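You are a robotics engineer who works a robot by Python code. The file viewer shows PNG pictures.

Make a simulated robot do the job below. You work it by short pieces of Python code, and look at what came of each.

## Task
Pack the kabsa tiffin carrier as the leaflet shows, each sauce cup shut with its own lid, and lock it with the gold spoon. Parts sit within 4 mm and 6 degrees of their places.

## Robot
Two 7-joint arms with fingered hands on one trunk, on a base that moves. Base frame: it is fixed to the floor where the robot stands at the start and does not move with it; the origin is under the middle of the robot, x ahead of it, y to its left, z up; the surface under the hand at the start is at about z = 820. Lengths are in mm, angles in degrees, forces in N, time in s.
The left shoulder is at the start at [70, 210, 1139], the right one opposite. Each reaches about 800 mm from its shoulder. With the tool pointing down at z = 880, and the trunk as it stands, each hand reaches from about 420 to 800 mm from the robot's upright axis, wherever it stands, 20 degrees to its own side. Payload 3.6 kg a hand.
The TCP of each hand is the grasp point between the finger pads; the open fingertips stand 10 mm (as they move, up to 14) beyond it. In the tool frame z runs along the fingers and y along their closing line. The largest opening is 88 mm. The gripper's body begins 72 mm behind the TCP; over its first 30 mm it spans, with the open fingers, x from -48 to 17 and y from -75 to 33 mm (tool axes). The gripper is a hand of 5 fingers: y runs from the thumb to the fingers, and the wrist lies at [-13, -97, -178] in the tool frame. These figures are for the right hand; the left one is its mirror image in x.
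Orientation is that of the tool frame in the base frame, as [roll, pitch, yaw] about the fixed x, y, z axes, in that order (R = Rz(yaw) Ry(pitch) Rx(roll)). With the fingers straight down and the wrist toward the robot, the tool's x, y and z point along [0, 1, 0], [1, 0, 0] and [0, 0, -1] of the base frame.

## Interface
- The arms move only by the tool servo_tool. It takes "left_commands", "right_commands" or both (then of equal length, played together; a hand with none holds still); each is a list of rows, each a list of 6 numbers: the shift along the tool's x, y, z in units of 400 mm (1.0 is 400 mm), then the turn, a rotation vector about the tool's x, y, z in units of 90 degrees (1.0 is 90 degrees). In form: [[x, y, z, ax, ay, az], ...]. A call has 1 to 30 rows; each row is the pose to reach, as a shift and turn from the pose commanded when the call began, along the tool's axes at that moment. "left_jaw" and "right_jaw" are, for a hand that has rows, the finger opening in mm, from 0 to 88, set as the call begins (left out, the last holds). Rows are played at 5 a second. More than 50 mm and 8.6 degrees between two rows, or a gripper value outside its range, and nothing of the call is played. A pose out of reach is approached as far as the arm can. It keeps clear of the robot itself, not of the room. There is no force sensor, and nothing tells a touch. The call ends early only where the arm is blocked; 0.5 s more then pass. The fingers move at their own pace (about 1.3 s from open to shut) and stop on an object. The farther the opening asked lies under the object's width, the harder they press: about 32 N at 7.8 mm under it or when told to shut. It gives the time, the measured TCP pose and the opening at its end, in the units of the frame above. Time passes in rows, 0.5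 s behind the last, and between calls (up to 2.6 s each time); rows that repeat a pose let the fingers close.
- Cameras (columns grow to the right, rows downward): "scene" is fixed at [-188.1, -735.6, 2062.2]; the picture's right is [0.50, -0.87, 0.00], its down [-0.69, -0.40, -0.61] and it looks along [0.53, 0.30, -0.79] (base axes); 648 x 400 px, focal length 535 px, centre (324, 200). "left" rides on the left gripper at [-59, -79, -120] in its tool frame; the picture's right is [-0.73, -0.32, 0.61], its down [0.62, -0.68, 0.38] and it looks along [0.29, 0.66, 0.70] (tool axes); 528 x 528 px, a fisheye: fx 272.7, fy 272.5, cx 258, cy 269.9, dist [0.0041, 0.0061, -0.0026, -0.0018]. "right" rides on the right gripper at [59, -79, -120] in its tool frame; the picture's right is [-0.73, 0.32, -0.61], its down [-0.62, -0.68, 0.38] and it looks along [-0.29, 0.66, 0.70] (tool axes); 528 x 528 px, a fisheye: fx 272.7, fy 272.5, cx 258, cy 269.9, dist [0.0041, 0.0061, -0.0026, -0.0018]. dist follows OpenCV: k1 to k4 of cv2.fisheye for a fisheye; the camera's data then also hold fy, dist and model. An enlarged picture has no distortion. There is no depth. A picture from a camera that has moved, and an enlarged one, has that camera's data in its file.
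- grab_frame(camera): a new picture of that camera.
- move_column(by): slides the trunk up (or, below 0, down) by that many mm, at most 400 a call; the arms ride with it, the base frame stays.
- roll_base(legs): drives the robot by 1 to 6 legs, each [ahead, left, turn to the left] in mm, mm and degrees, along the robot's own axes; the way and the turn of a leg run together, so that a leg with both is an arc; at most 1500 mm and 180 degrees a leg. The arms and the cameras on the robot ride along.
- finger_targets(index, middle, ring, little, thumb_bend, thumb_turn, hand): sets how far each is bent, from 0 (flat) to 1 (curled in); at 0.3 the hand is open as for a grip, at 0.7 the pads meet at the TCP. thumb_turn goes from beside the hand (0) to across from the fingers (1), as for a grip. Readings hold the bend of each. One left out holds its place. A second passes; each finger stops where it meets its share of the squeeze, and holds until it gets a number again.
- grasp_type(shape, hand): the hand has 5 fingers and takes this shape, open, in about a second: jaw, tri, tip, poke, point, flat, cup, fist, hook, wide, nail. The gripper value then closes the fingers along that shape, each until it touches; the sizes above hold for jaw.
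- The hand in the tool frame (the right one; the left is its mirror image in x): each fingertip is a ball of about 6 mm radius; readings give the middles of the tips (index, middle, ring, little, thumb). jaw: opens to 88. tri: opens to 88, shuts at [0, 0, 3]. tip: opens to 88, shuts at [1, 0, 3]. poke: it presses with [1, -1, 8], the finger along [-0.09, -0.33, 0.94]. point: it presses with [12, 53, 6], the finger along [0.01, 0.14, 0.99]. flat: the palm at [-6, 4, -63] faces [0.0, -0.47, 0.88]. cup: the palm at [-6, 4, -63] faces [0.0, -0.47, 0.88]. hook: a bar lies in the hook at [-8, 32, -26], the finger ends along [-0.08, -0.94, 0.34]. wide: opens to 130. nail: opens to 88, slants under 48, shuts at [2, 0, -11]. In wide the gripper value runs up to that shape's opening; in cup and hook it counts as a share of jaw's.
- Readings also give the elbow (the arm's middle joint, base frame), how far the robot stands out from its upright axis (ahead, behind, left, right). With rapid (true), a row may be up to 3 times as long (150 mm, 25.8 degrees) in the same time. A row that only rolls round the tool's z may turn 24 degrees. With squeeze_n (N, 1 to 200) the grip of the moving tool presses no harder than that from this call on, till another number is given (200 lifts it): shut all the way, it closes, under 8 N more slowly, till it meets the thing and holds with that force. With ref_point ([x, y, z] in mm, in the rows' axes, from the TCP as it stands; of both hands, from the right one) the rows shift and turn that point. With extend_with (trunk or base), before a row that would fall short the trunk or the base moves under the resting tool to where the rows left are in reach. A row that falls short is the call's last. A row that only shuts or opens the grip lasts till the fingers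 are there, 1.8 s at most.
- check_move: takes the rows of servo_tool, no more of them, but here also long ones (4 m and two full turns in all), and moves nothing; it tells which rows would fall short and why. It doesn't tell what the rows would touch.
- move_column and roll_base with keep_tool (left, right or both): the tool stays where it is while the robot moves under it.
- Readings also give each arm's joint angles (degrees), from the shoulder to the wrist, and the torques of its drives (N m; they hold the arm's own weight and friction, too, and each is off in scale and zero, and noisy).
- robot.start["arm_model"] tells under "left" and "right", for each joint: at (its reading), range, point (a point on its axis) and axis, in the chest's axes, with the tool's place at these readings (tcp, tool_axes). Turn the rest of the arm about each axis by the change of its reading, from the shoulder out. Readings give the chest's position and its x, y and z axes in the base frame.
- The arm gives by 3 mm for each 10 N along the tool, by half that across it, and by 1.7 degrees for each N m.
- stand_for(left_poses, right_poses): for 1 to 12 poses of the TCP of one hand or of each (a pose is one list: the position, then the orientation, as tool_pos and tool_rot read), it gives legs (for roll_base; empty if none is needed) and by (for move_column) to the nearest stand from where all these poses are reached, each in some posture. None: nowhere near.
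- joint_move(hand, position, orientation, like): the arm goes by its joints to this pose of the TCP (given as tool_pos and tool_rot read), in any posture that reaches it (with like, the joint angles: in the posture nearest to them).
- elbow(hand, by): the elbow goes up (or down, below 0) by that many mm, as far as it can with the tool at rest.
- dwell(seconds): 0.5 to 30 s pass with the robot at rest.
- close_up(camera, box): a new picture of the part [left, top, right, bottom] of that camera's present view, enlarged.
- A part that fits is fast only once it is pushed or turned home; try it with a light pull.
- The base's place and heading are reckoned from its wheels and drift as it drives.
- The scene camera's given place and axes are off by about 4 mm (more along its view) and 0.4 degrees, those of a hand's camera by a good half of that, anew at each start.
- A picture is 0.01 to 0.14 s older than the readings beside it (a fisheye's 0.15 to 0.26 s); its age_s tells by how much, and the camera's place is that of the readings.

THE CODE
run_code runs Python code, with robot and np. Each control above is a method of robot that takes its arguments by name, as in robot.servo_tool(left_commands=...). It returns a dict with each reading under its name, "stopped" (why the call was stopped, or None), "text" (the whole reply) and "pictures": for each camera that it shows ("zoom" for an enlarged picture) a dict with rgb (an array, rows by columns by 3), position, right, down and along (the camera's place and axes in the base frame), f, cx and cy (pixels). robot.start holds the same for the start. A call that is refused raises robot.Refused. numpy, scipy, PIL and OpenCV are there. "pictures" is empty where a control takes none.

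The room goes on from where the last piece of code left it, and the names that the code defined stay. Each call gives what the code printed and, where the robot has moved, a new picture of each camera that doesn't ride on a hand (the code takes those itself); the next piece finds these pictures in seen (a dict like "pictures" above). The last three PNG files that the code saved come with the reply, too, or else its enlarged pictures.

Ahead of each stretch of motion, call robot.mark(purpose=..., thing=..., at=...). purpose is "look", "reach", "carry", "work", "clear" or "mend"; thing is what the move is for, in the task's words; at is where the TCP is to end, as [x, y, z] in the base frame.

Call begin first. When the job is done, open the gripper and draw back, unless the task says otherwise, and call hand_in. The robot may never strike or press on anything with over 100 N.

Request:
begin()

```text
The code runs in /workdir/runs/start0.
time: 0.0
left_tool_pos: [567.9, 40.1, 1069.6]
left_tool_rot: [-179.9, 0.0, 90.1]
left_finger_gap: 87.8
left_shape: jaw
left_bend: [0.3, 0.3, 0.3, 0.3, 0.3, 0.97]
left_fingertips: [[-5.3, 48.5, 1.9], [8.9, 49.8, 2.5], [23.1, 50.1, 0.4], [35.2, 48.5, -15.9], [-0.4, -49.6, 1.5]]
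left_joint angles: [107.7, 25.9, -93.0, 96.6, 71.3, -80.9, 72.7]
left_joint torques: [17.28, 0.61, 8.16, -1.16, -0.35, 0.16, -0.04]
left_elbow: [344.7, 314.3, 1227.2]
right_tool_pos: [349.4, -381.4, 1069.4]
right_tool_rot: [-180.0, -0.1, 90.0]
right_finger_gap: 87.5
right_shape: jaw
right_bend: [0.3, 0.3, 0.3, 0.3, 0.3, 0.97]
right_fingertips: [[4.8, 49.7, 2.1], [-9.2, 50.1, 2.6], [-23.5, 50.8, 0.5], [-35.2, 48.5, -15.4], [0.7, -49.8, 0.9]]
right_joint angles: [35.9, 134.3, -33.8, 136.0, 107.8, -37.8, 23.5]
right_joint torques: [1.4, 6.74, 4.64, -3.52, -0.13, 0.46, -0.02]
right_elbow: [-30.0, -441.8, 1318.4]
trunk travel left (down, up): [-675.0, 265.0]
robot x, y, heading: [0.8, -2.5, -0.1]
stands out: [631.0, 267.0, 378.0, 515.0]
chest position: [2.1, -0.8, 1138.4]
chest axes: [[1.0, 0.0, -0.002], [0.0, 1.0, 0.001], [0.002, -0.001, 1.0]]
at 0 s; pictures: scene
```

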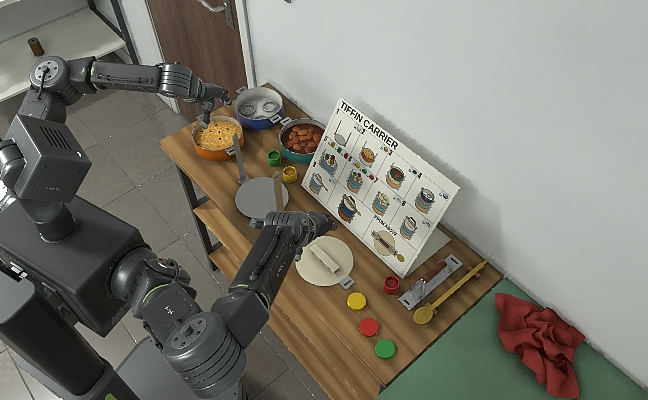

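```python
from PIL import Image
import os
def save(p,name):
    Image.fromarray(np.asarray(p['rgb']).astype('uint8')).save(name)
r=robot.close_up(camera='scene',box=[295,90,470,285])
print(r['text']); p=r['pictures']['zoom']; print({k:v for k,v in p.items() if k!='rgb'}, p['rgb'].shape)
save(p,'leaf.png')
r=robot.close_up(camera='scene',box=[180,70,340,230]); save(r['pictures']['zoom'],'a.png')
r=robot.close_up(camera='scene',box=[280,210,500,380]); save(r['pictures']['zoom'],'b.png')
```

```text
2.05 times; it has an f, cx and cy of its own
{'position': array([-188.1, -735.6, 2062.2]), 'right': array([ 0.4999, -0.8661,  0.    ]), 'down': array([-0.6864, -0.3962, -0.6099]), 'along': array([ 0.5282,  0.3049, -0.7925]), 'f': 1097.8, 'cx': 204.0, 'cy': 225.6, 'age_s': 0.106} (400, 648, 3)
at 0 s; pictures: leaf.png, a.png, b.png
```

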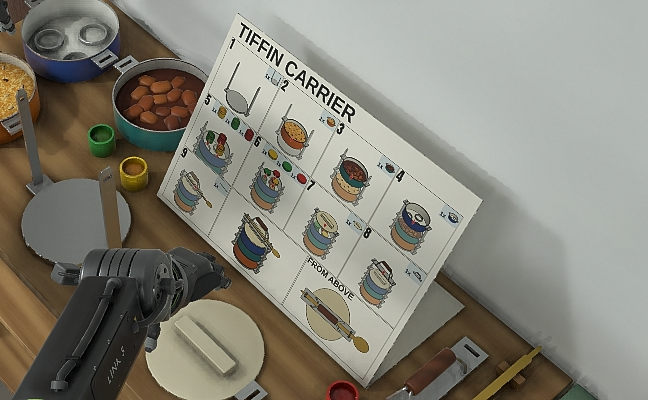

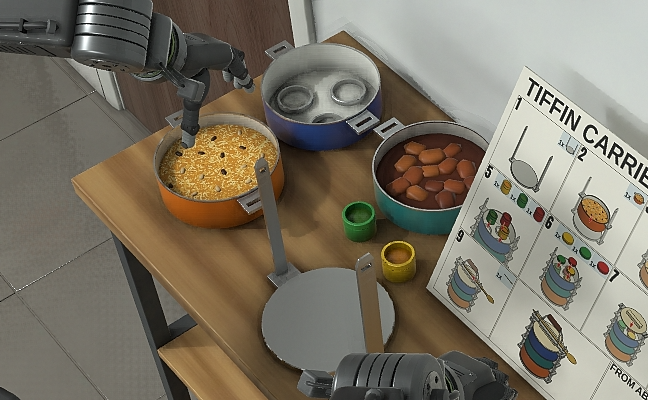

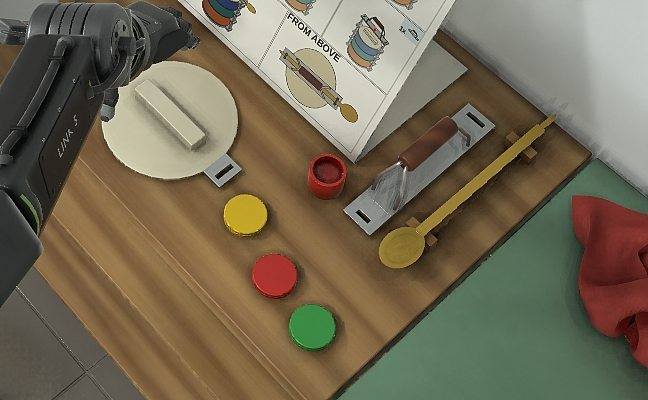

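```python
def zoom(box,name,cam='scene',up=1):
    r=robot.close_up(camera=cam,box=box); p=r['pictures']['zoom']
    im=Image.fromarray(np.asarray(p['rgb']).astype('uint8'))
    if up!=1: im=im.resize((int(im.width*up),int(im.height*up)),Image.BICUBIC)
    im.save(name); print(name,r['text'],p['f'],p['cx'],p['cy'])
    return p
zoom([310,115,400,175],'a.png',up=2)
zoom([350,150,450,220],'b.png',up=2)
zoom([295,145,385,215],'c.png',up=2)
```

```text
a.png 6.67 times; it has an f, cx and cy of its own 3567.7 117.3 566.7
b.png 5.71 times; it has an f, cx and cy of its own 3058.0 -110.3 285.7
c.png 5.71 times; it has an f, cx and cy of its own 3058.0 232.6 314.3
at 0 s; pictures: a.png, b.png, c.png
```

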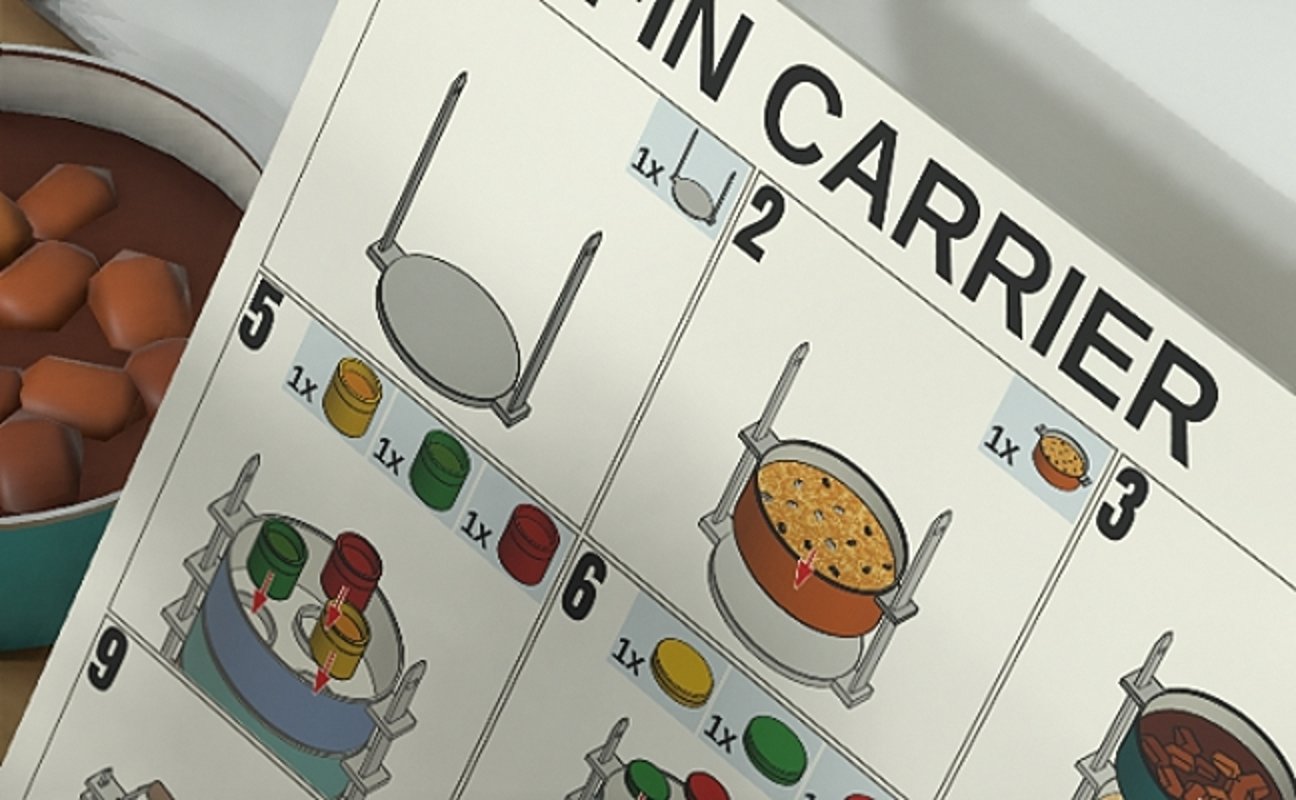

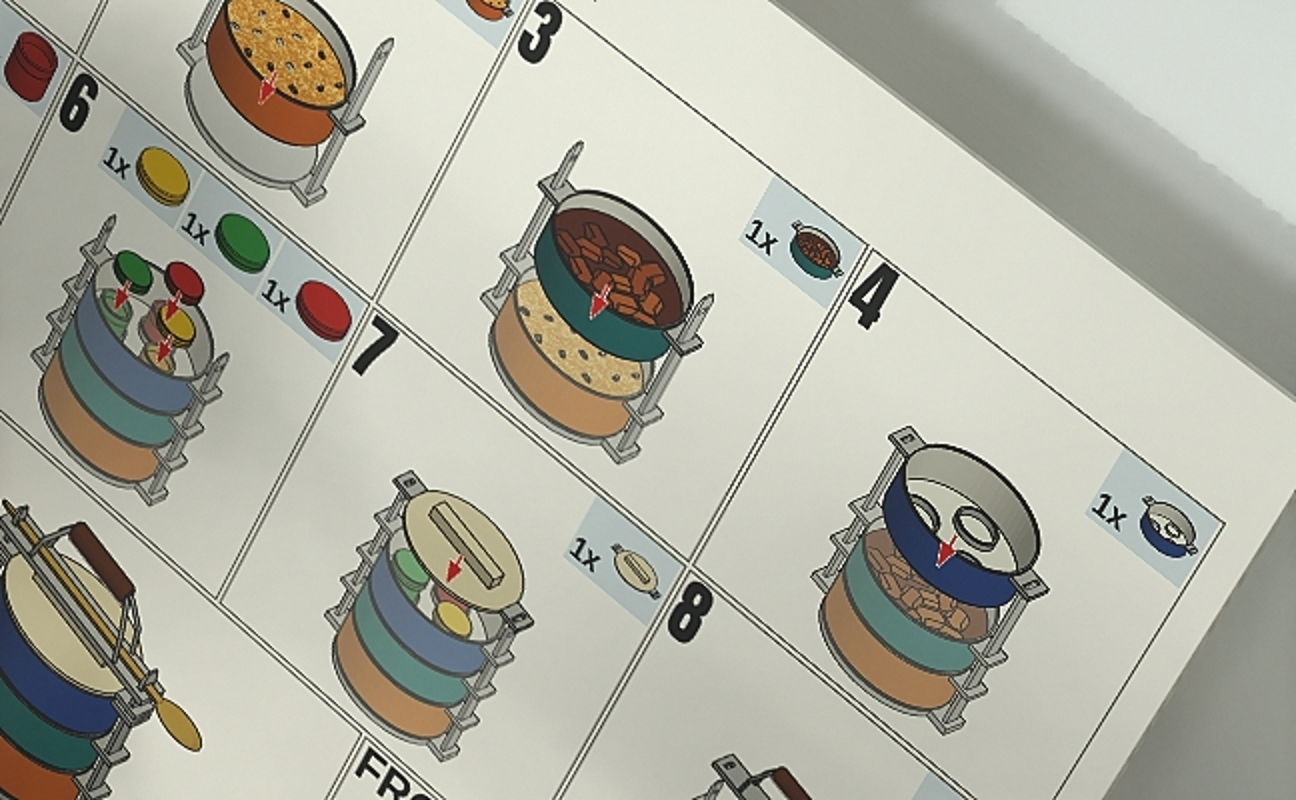

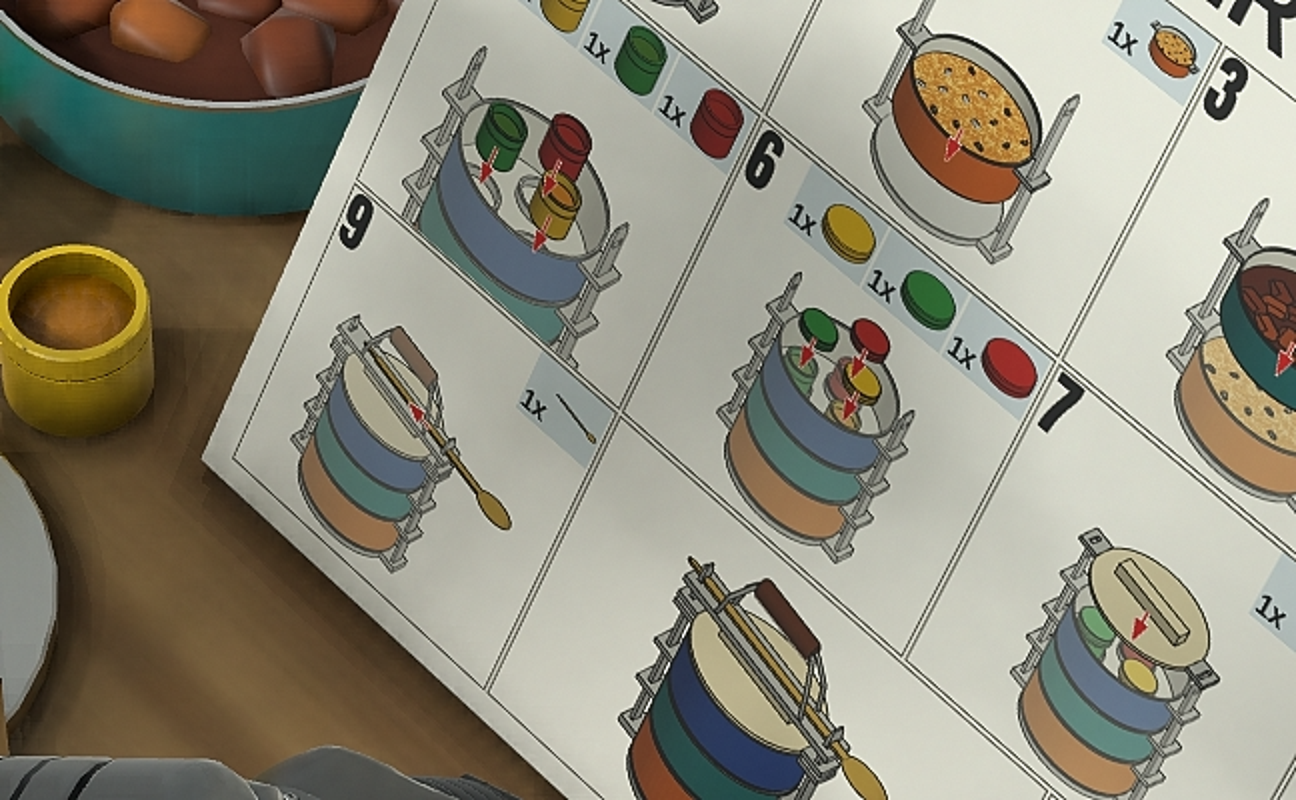

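```python
zoom([325,185,440,265],'a.png',up=2)
for c in ['left','right']:
    r=robot.grab_frame(camera=c); p=r['pictures'][c]; print({k:v for k,v in p.items() if k!='rgb'})
    Image.fromarray(p['rgb']).resize((1056,1056),Image.BICUBIC).save(c+'.png')
```

```text
a.png 5.00 times; it has an f, cx and cy of its own 2675.8 31.5 75.0
{'position': array([ 488. ,  -20. , 1189.2]), 'right': array([-0.3241, -0.7255, -0.607 ]), 'down': array([-0.6826,  0.6237, -0.3809]), 'along': array([ 0.655 ,  0.2908, -0.6974]), 'f': 272.7, 'cx': 258.0, 'cy': 269.9, 'fy': 272.5, 'dist': array([ 0.0041,  0.0061, -0.0026, -0.0018]), 'model': 'fisheye', 'age_s': 0.228}
{'position': array([ 270.9, -321.6, 1189.2]), 'right': array([ 0.3221, -0.7271,  0.6062]), 'down': array([-0.6818, -0.6224, -0.3843]), 'along': array([ 0.6567, -0.2896, -0.6963]), 'f': 272.7, 'cx': 258.0, 'cy': 269.9, 'fy': 272.5, 'dist': array([ 0.0041,  0.0061, -0.0026, -0.0018]), 'model': 'fisheye', 'age_s': 0.198}
at 0 s; pictures: a.png, left.png, right.png
```

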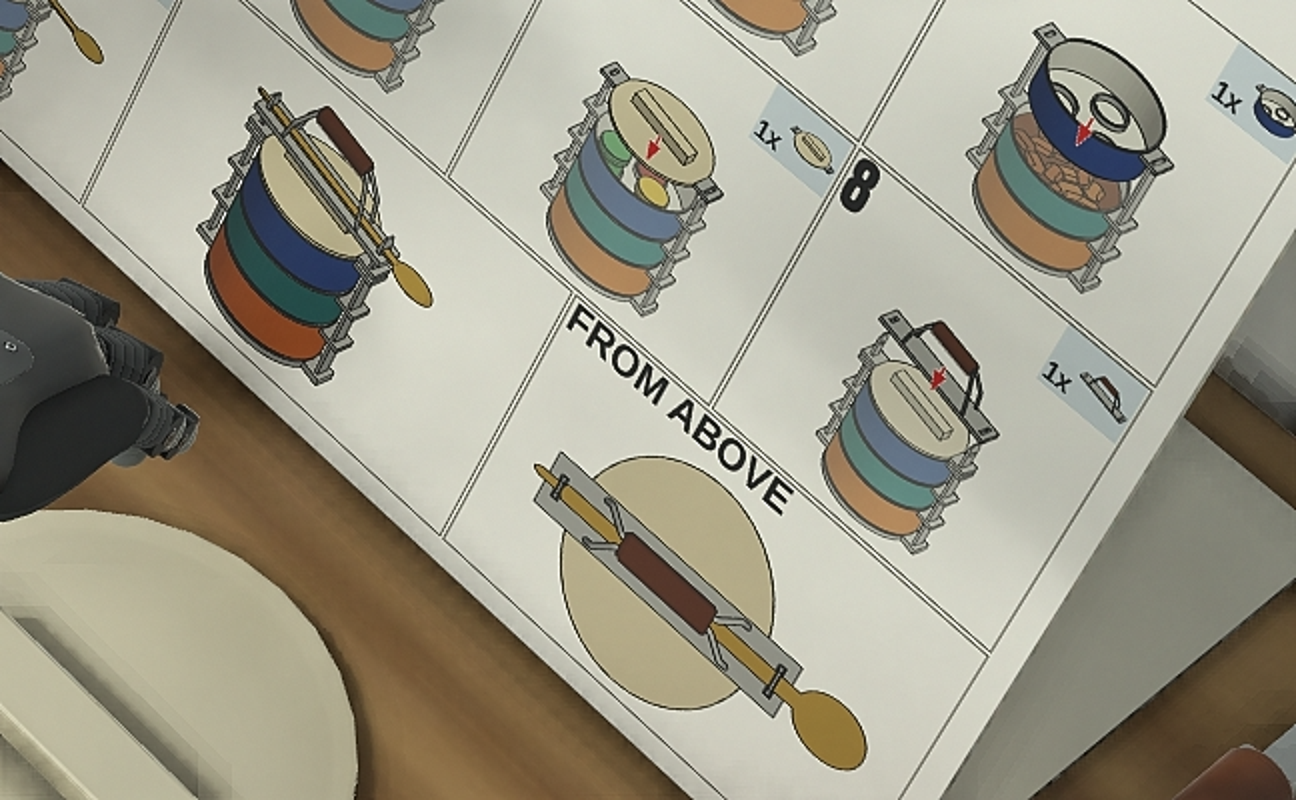

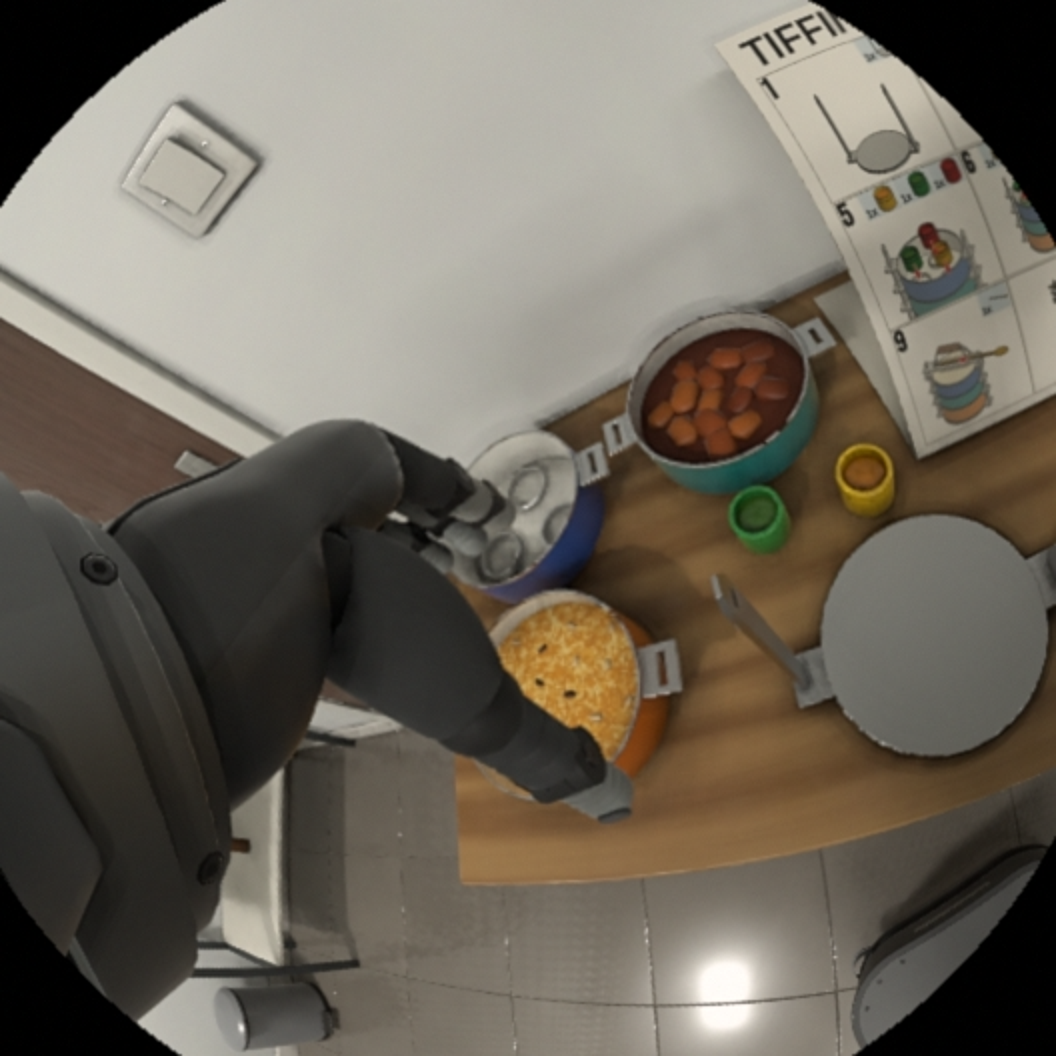

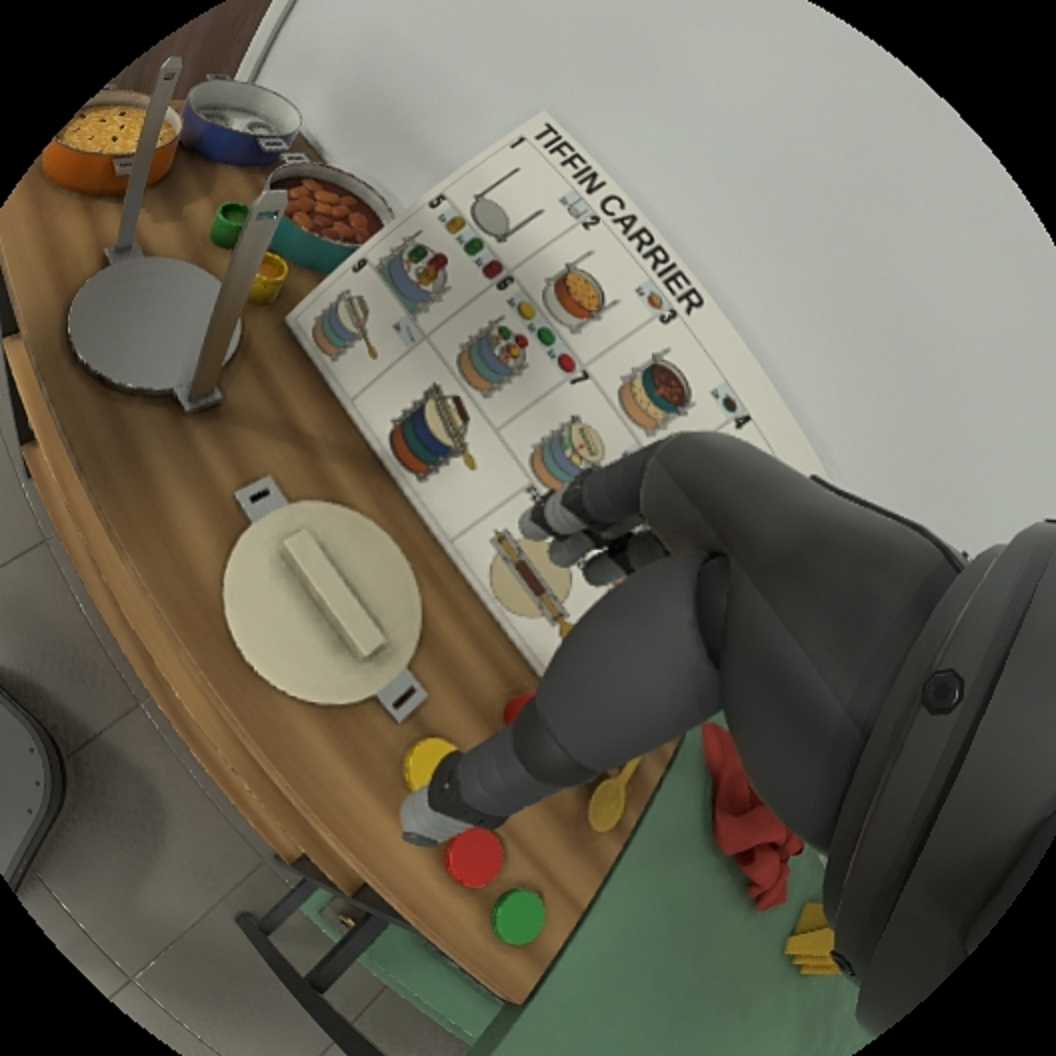

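```python
import cv2
from scipy.spatial.transform import Rotation as Rot
def getzoom(box,cam='scene'):
    return robot.close_up(camera=cam,box=list(box))['pictures']['zoom']
def ray(p,u,v):
    if p.get('model')=='fisheye':
        K=np.array([[p['f'],0,p['cx']],[0,p['fy'],p['cy']],[0,0,1]])
        x=(u-p['cx'])/p['f']; y=(v-p['cy'])/p['fy']; td=np.hypot(x,y); t=td; k=p['dist']
        for i in range(10):
            t=td/(1+k[0]*t**2+k[1]*t**4+k[2]*t**6+k[3]*t**8)
        d=np.array([x/td*np.sin(t),y/td*np.sin(t),np.cos(t)])
    else:
        d=np.array([(u-p['cx'])/p['f'],(v-p['cy'])/p.get('fy',p['f']),1.0])
    w=d[0]*np.array(p['right'])+d[1]*np.array(p['down'])+d[2]*np.array(p['along'])
    return w/np.linalg.norm(w)
def proj(p,P):
    P=np.asarray(P,float); d=P-np.array(p['position'])
    x=d@np.array(p['right']); y=d@np.array(p['down']); z=d@np.array(p['along'])
    if p.get('model')=='fisheye':
        r=np.hypot(x,y)+1e-12; t=np.arctan2(r,z); k=p['dist']
        td=t*(1+k[0]*t**2+k[1]*t**4+k[2]*t**6+k[3]*t**8)
        return np.stack([p['cx']+p['f']*td*x/r,p['cy']+p['fy']*td*y/r],-1)
    return np.stack([p['cx']+p['f']*x/z,p['cy']+p.get('fy',p['f'])*y/z],-1)
def onz(p,u,v,z):
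    d=ray(p,u,v); o=np.array(p['position']); return o+d*(z-o[2])/d[2]
def tri(obs):
    A=np.zeros((3,3)); b=np.zeros(3); L=[]
    for p,u,v in obs:
        d=ray(p,u,v); o=np.array(p['position']); M=np.eye(3)-np.outer(d,d); A+=M; b+=M@o; L.append((M,o))
    X=np.linalg.solve(A,b); return X,[round(float(np.linalg.norm(M@(X-o))),2) for M,o in L]
S0=robot.start['pictures']['scene']
# mosaic of leaflet at 6x
mos=np.zeros((200*6,180*6,3),'uint8')
for x0 in (290,380):
  for y0 in (90,150,210,230):
    p=getzoom([x0,y0,x0+108,y0+66.667]); 
    s=p['f']/S0['f']
    A=np.array([[6/s,0,6*(S0['cx']-p['cx']/s-290)],[0,6/s,6*(S0['cy']-p['cy']/s-90)]])
    w=cv2.warpAffine(p['rgb'],A,(1080,1200),flags=cv2.INTER_CUBIC); m=cv2.warpAffine(np.ones(p['rgb'].shape[:2],'uint8'),A,(1080,1200),flags=cv2.INTER_NEAREST)
    m=cv2.erode(m,np.ones((5,5),'uint8'))
    mos[m>0]=w[m>0]
Image.fromarray(mos).save('mos.png')
```

```text
at 0 s; pictures: mos.png
```

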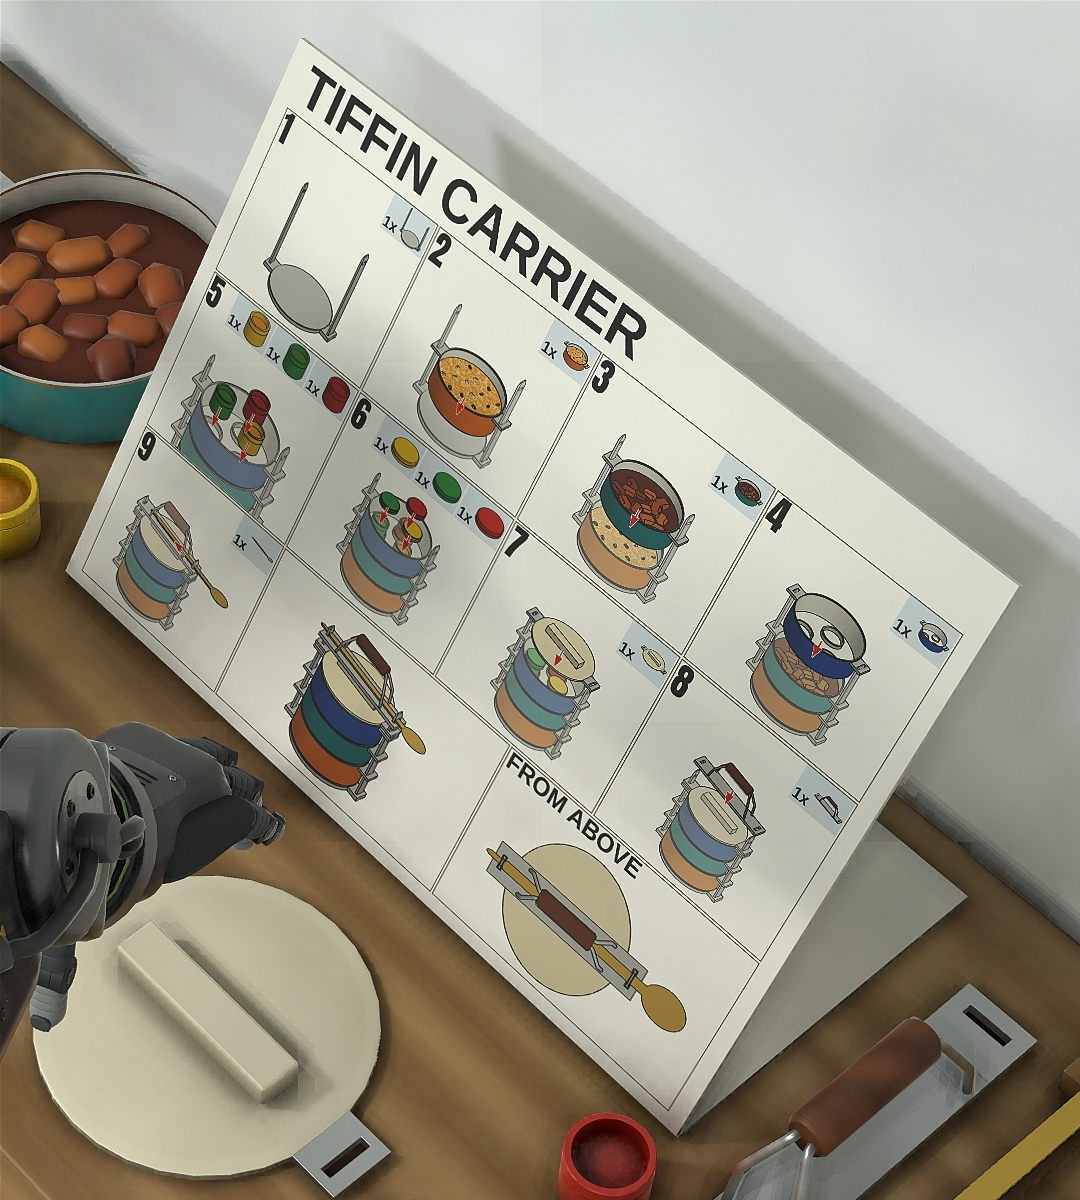

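```python
src=np.float32([[302,39],[1018,585],[677,1133],[66,572]])
W,H=2000,1600
Hm=cv2.getPerspectiveTransform(src,np.float32([[0,0],[W,0],[W,H],[0,H]]))
fl=cv2.warpPerspective(mos,Hm,(W,H),flags=cv2.INTER_CUBIC)
Image.fromarray(fl).save('flat.png')
Image.fromarray(fl[560:1100,0:1050]).resize((1575,810),Image.BICUBIC).save('a.png')
Image.fromarray(fl[1050:1600,0:2000]).save('b.png')
for q in src:
    print(onz(S0,290+q[0]/6,90+q[1]/6,820))
```

```text
[1057.12351127  -81.70168276  820.        ]
[ 882.82621775 -584.59333679  820.        ]
[ 516.85307807 -568.11187916  820.        ]
[ 653.38155905 -170.40695329  820.        ]
at 0 s; pictures: flat.png, a.png, b.png
```

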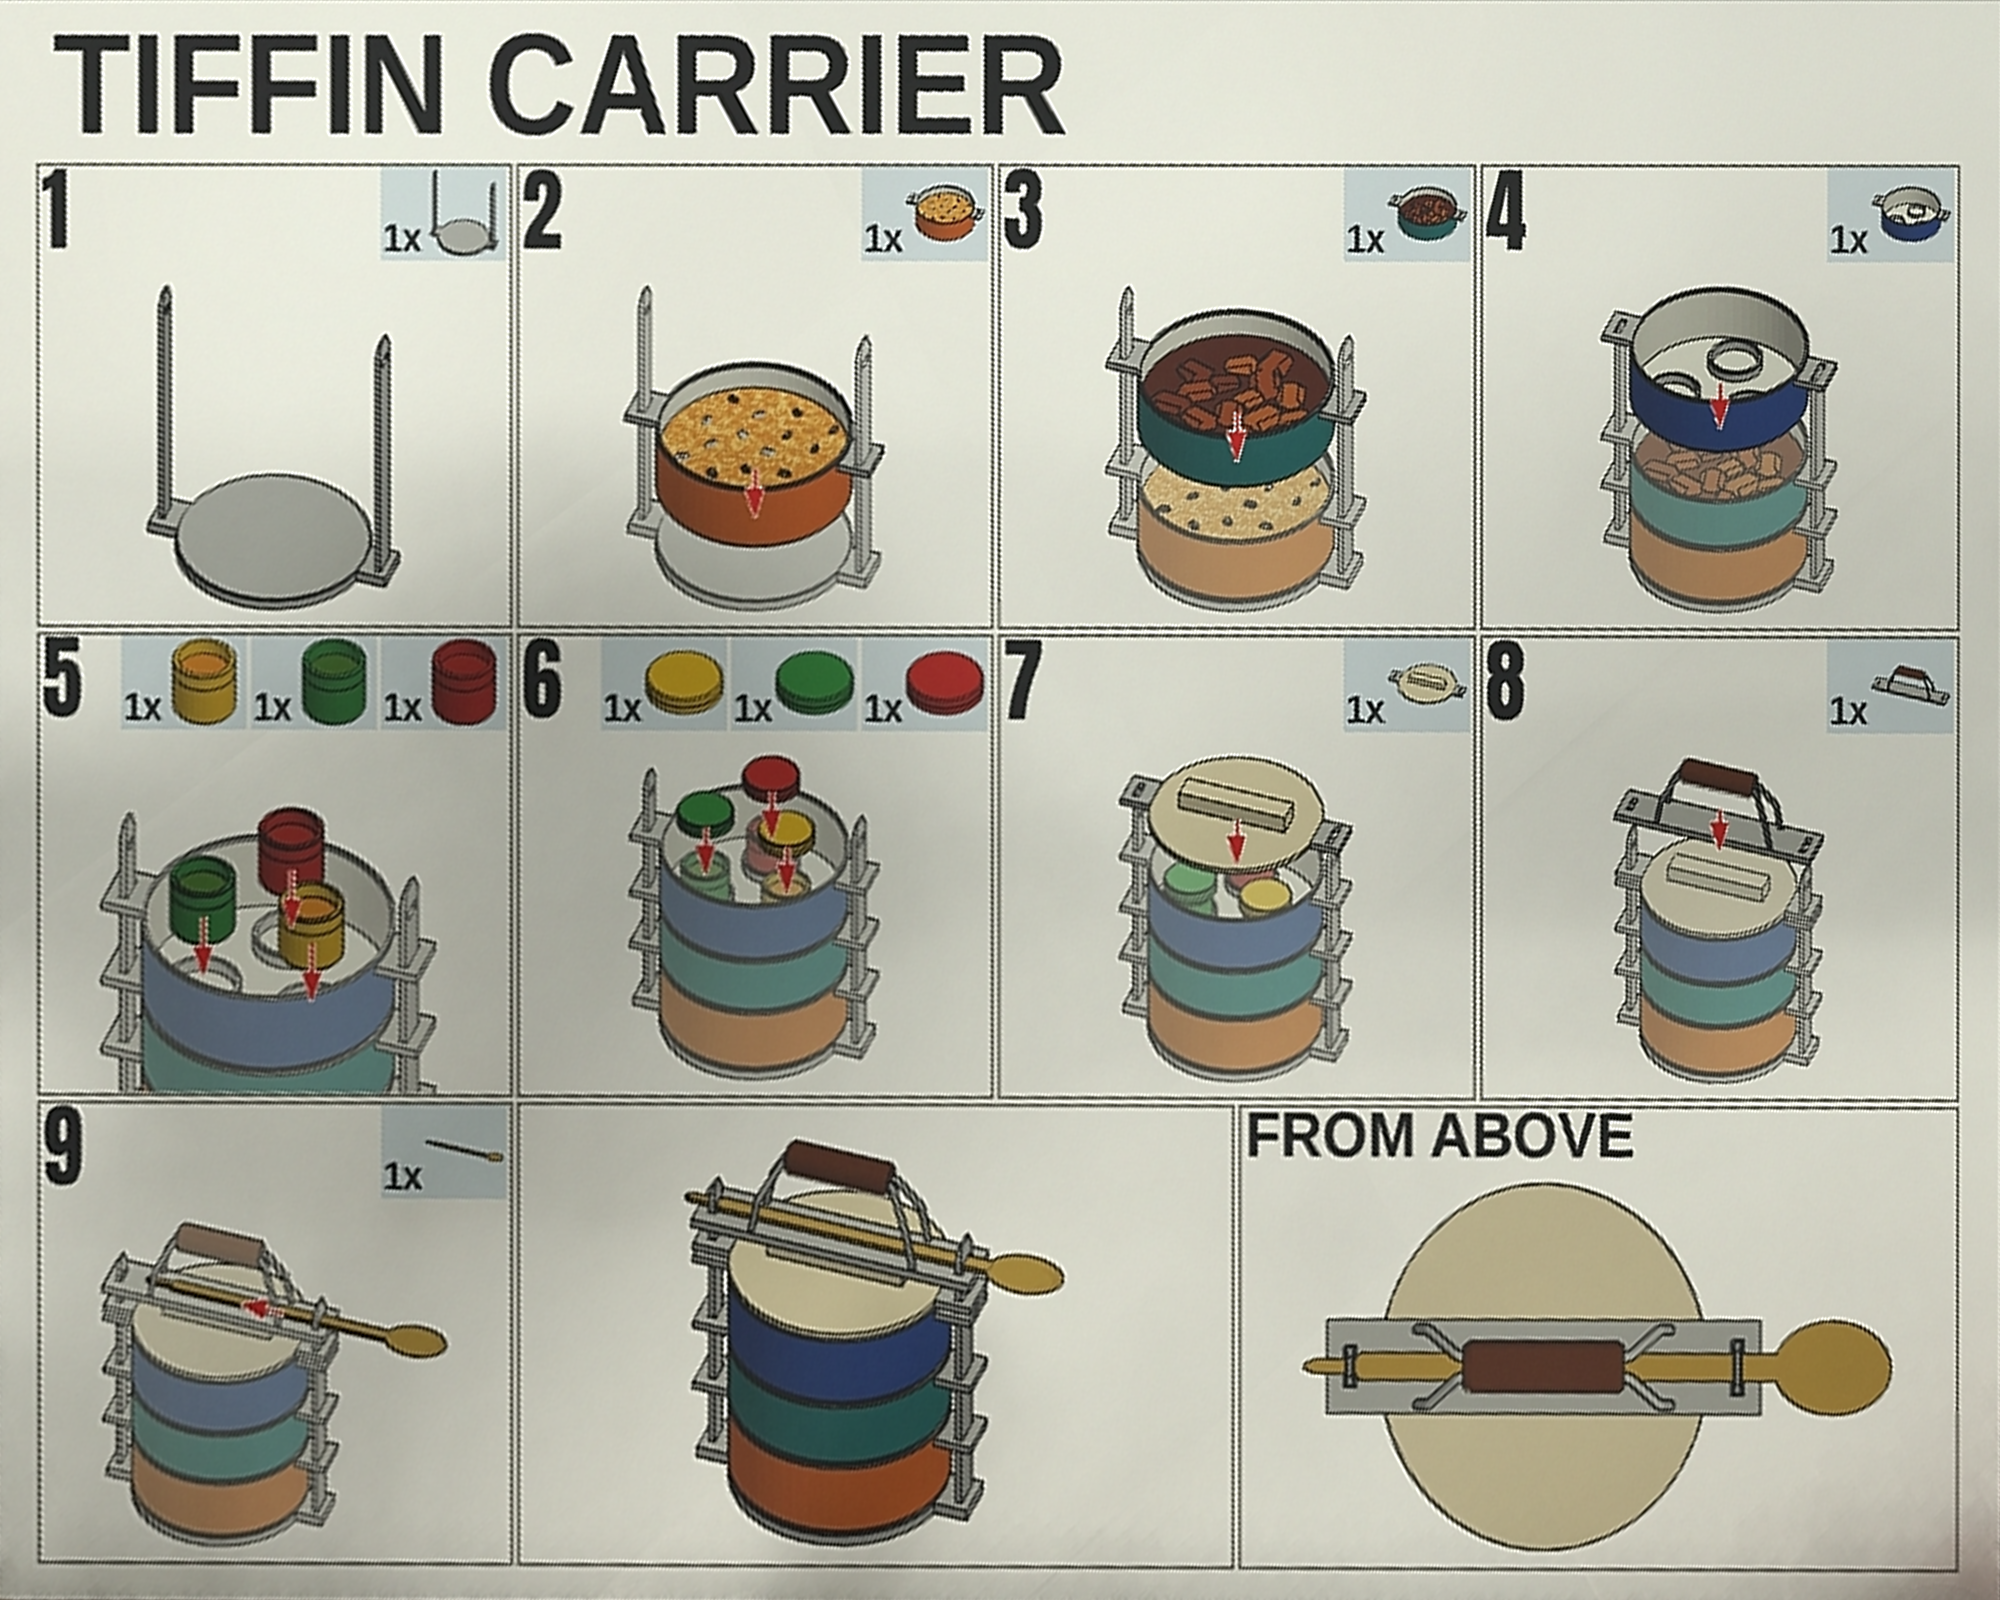

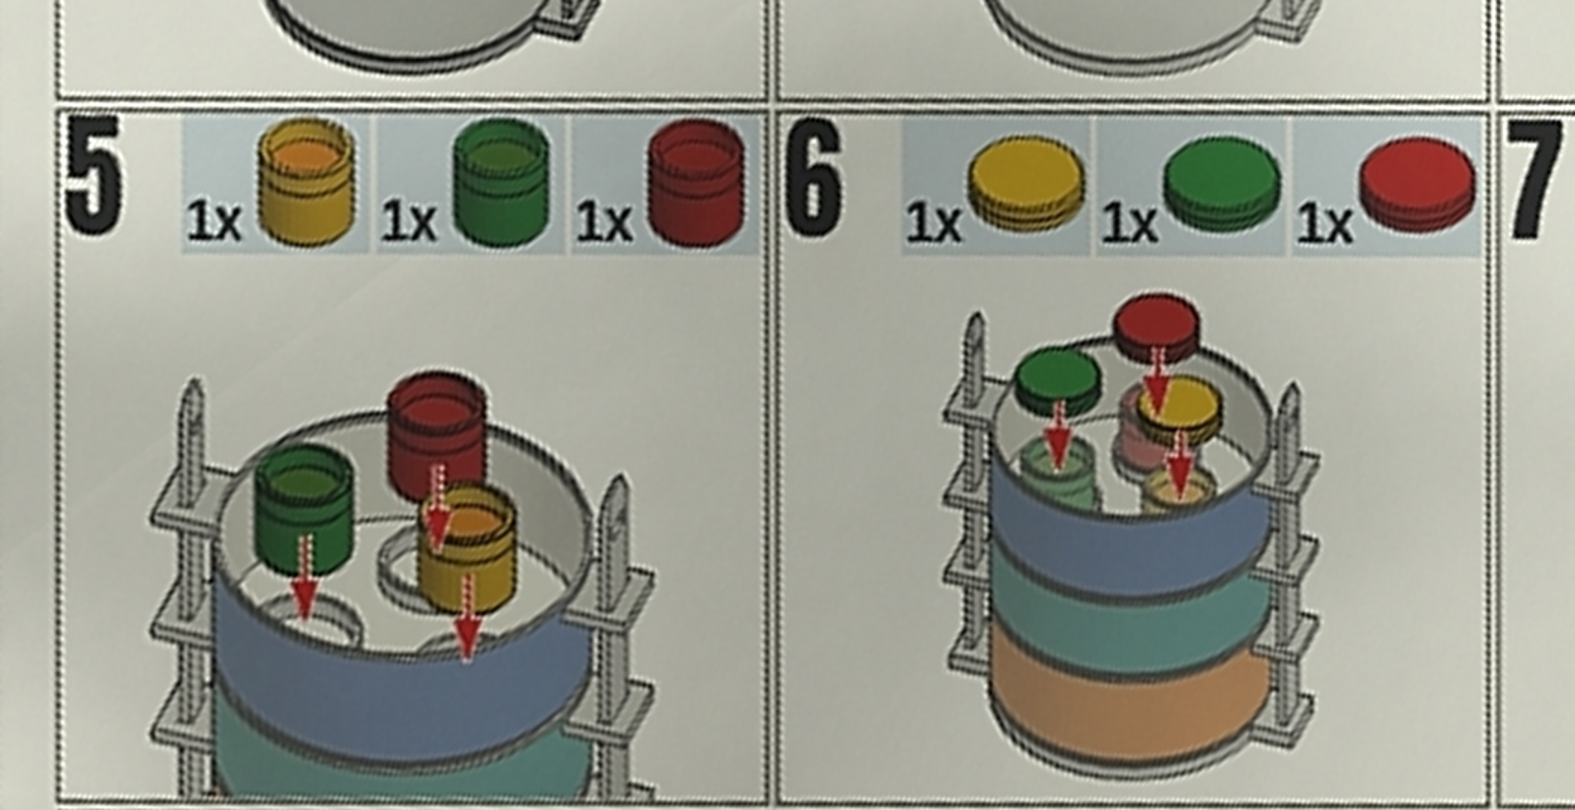

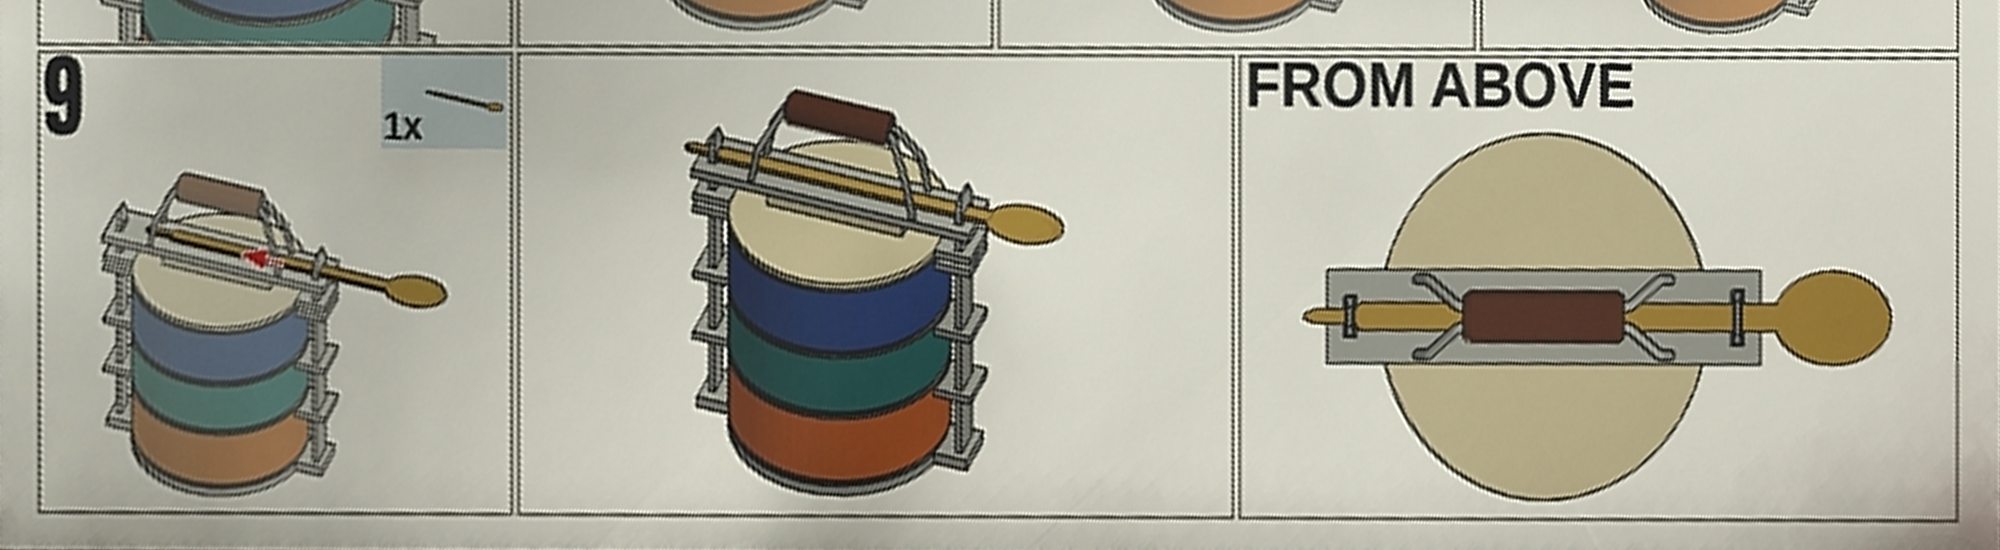

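```python
def mosaic(box,sc=6,cam='scene'):
    l,t,r_,b=box; W=int((r_-l)*sc); H=int((b-t)*sc)
    out=np.zeros((H,W,3),'uint8'); w0=648/sc; h0=400/sc
    xs=np.arange(l-2,r_,w0-6); ys=np.arange(t-2,b,h0-6)
    for x0 in xs:
        for y0 in ys:
            p=getzoom([x0,y0,x0+w0,y0+h0]); s=p['f']/S0['f']
            cx=(S0['cx']-l)*sc; cy=(S0['cy']-t)*sc; k=sc/s
            A=np.array([[k,0,cx-k*p['cx']],[0,k,cy-k*p['cy']]])
            w=cv2.warpAffine(p['rgb'],A,(W,H),flags=cv2.INTER_CUBIC); m=cv2.warpAffine(np.ones(p['rgb'].shape[:2],'uint8'),A,(W,H),flags=cv2.INTER_NEAREST)
            m=cv2.erode(m,np.ones((5,5),'uint8')); out[m>0]=w[m>0]
    q={k:p[k] for k in ['position','right','down','along']}; q.update(f=S0['f']*sc,cx=cx,cy=cy,rgb=out)
    return q
MA=mosaic([180,75,340,235],8); save(MA,'a.png')
MB=mosaic([285,225,500,370],7); save(MB,'b.png')
print(robot.start['arm_model'])
```

```text
{'left': {'at': [107.75, 25.91, -93.05, 96.55, 71.26, -80.89, 72.68], 'range': [[-66.0, 170.0], [-23.0, 147.0], [-147.0, 147.0], [2.0, 144.0], [-164.0, 164.0], [-81.0, 81.0], [-172.0, 172.0]], 'point': [[67.8, 143.5, 0.1], [67.8, 211.4, 0.1], [146.6, 251.7, 25.4], [343.0, 319.4, 87.0], [400.0, 241.3, 100.1], [465.6, 54.7, 110.4], [498.8, 54.7, 66.6]], 'axis': [[0.0, -1.0, 0.001], [-0.3067, 0.001, 0.9518], [-0.8562, -0.4372, -0.2754], [0.2842, 0.0468, -0.9576], [-0.331, 0.9422, -0.0521], [-0.7608, -0.2992, -0.5759], [-0.6036, 0.0002, 0.7973]], 'slides': [False, False, False, False, False, False, False], 'tcp': [562.9, 42.0, -67.2], 'tool_axes': [[-0.0012, 1.0, -0.0011], [1.0, 0.0012, 0.0022], [0.0022, -0.0011, -1.0]]}, 'right': {'at': [35.93, 134.32, -33.84, 135.97, 107.79, -37.77, 23.49], 'range': [[-66.0, 170.0], [-23.0, 147.0], [-147.0, 147.0], [2.0, 144.0], [-164.0, 164.0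], [-81.0, 81.0], [-172.0, 172.0]], 'point': [[67.8, -141.2, 0.4], [67.8, -209.1, 0.5], [29.9, -274.9, 52.5], [-31.9, -439.8, 178.9], [64.9, -439.7, 166.7], [248.1, -391.4, 109.1], [281.4, -391.4, 65.3]], 'axis': [[0.0, -1.0, 0.001], [-0.8086, -0.0006, -0.5883], [-0.411, -0.7149, 0.5656], [0.1007, 0.581, 0.8076], [0.9252, 0.2438, -0.2908], [0.3176, -0.9169, 0.2417], [0.6041, -0.0009, -0.7969]], 'slides': [False, False, False, False, False, False, False], 'tcp': [345.5, -379.0, -68.4], 'tool_axes': [[0.0001, 1.0, -0.001], [1.0, -0.0001, 0.0029], [0.0029, -0.001, -1.0]]}}
at 0 s; pictures: a.png, b.png
```

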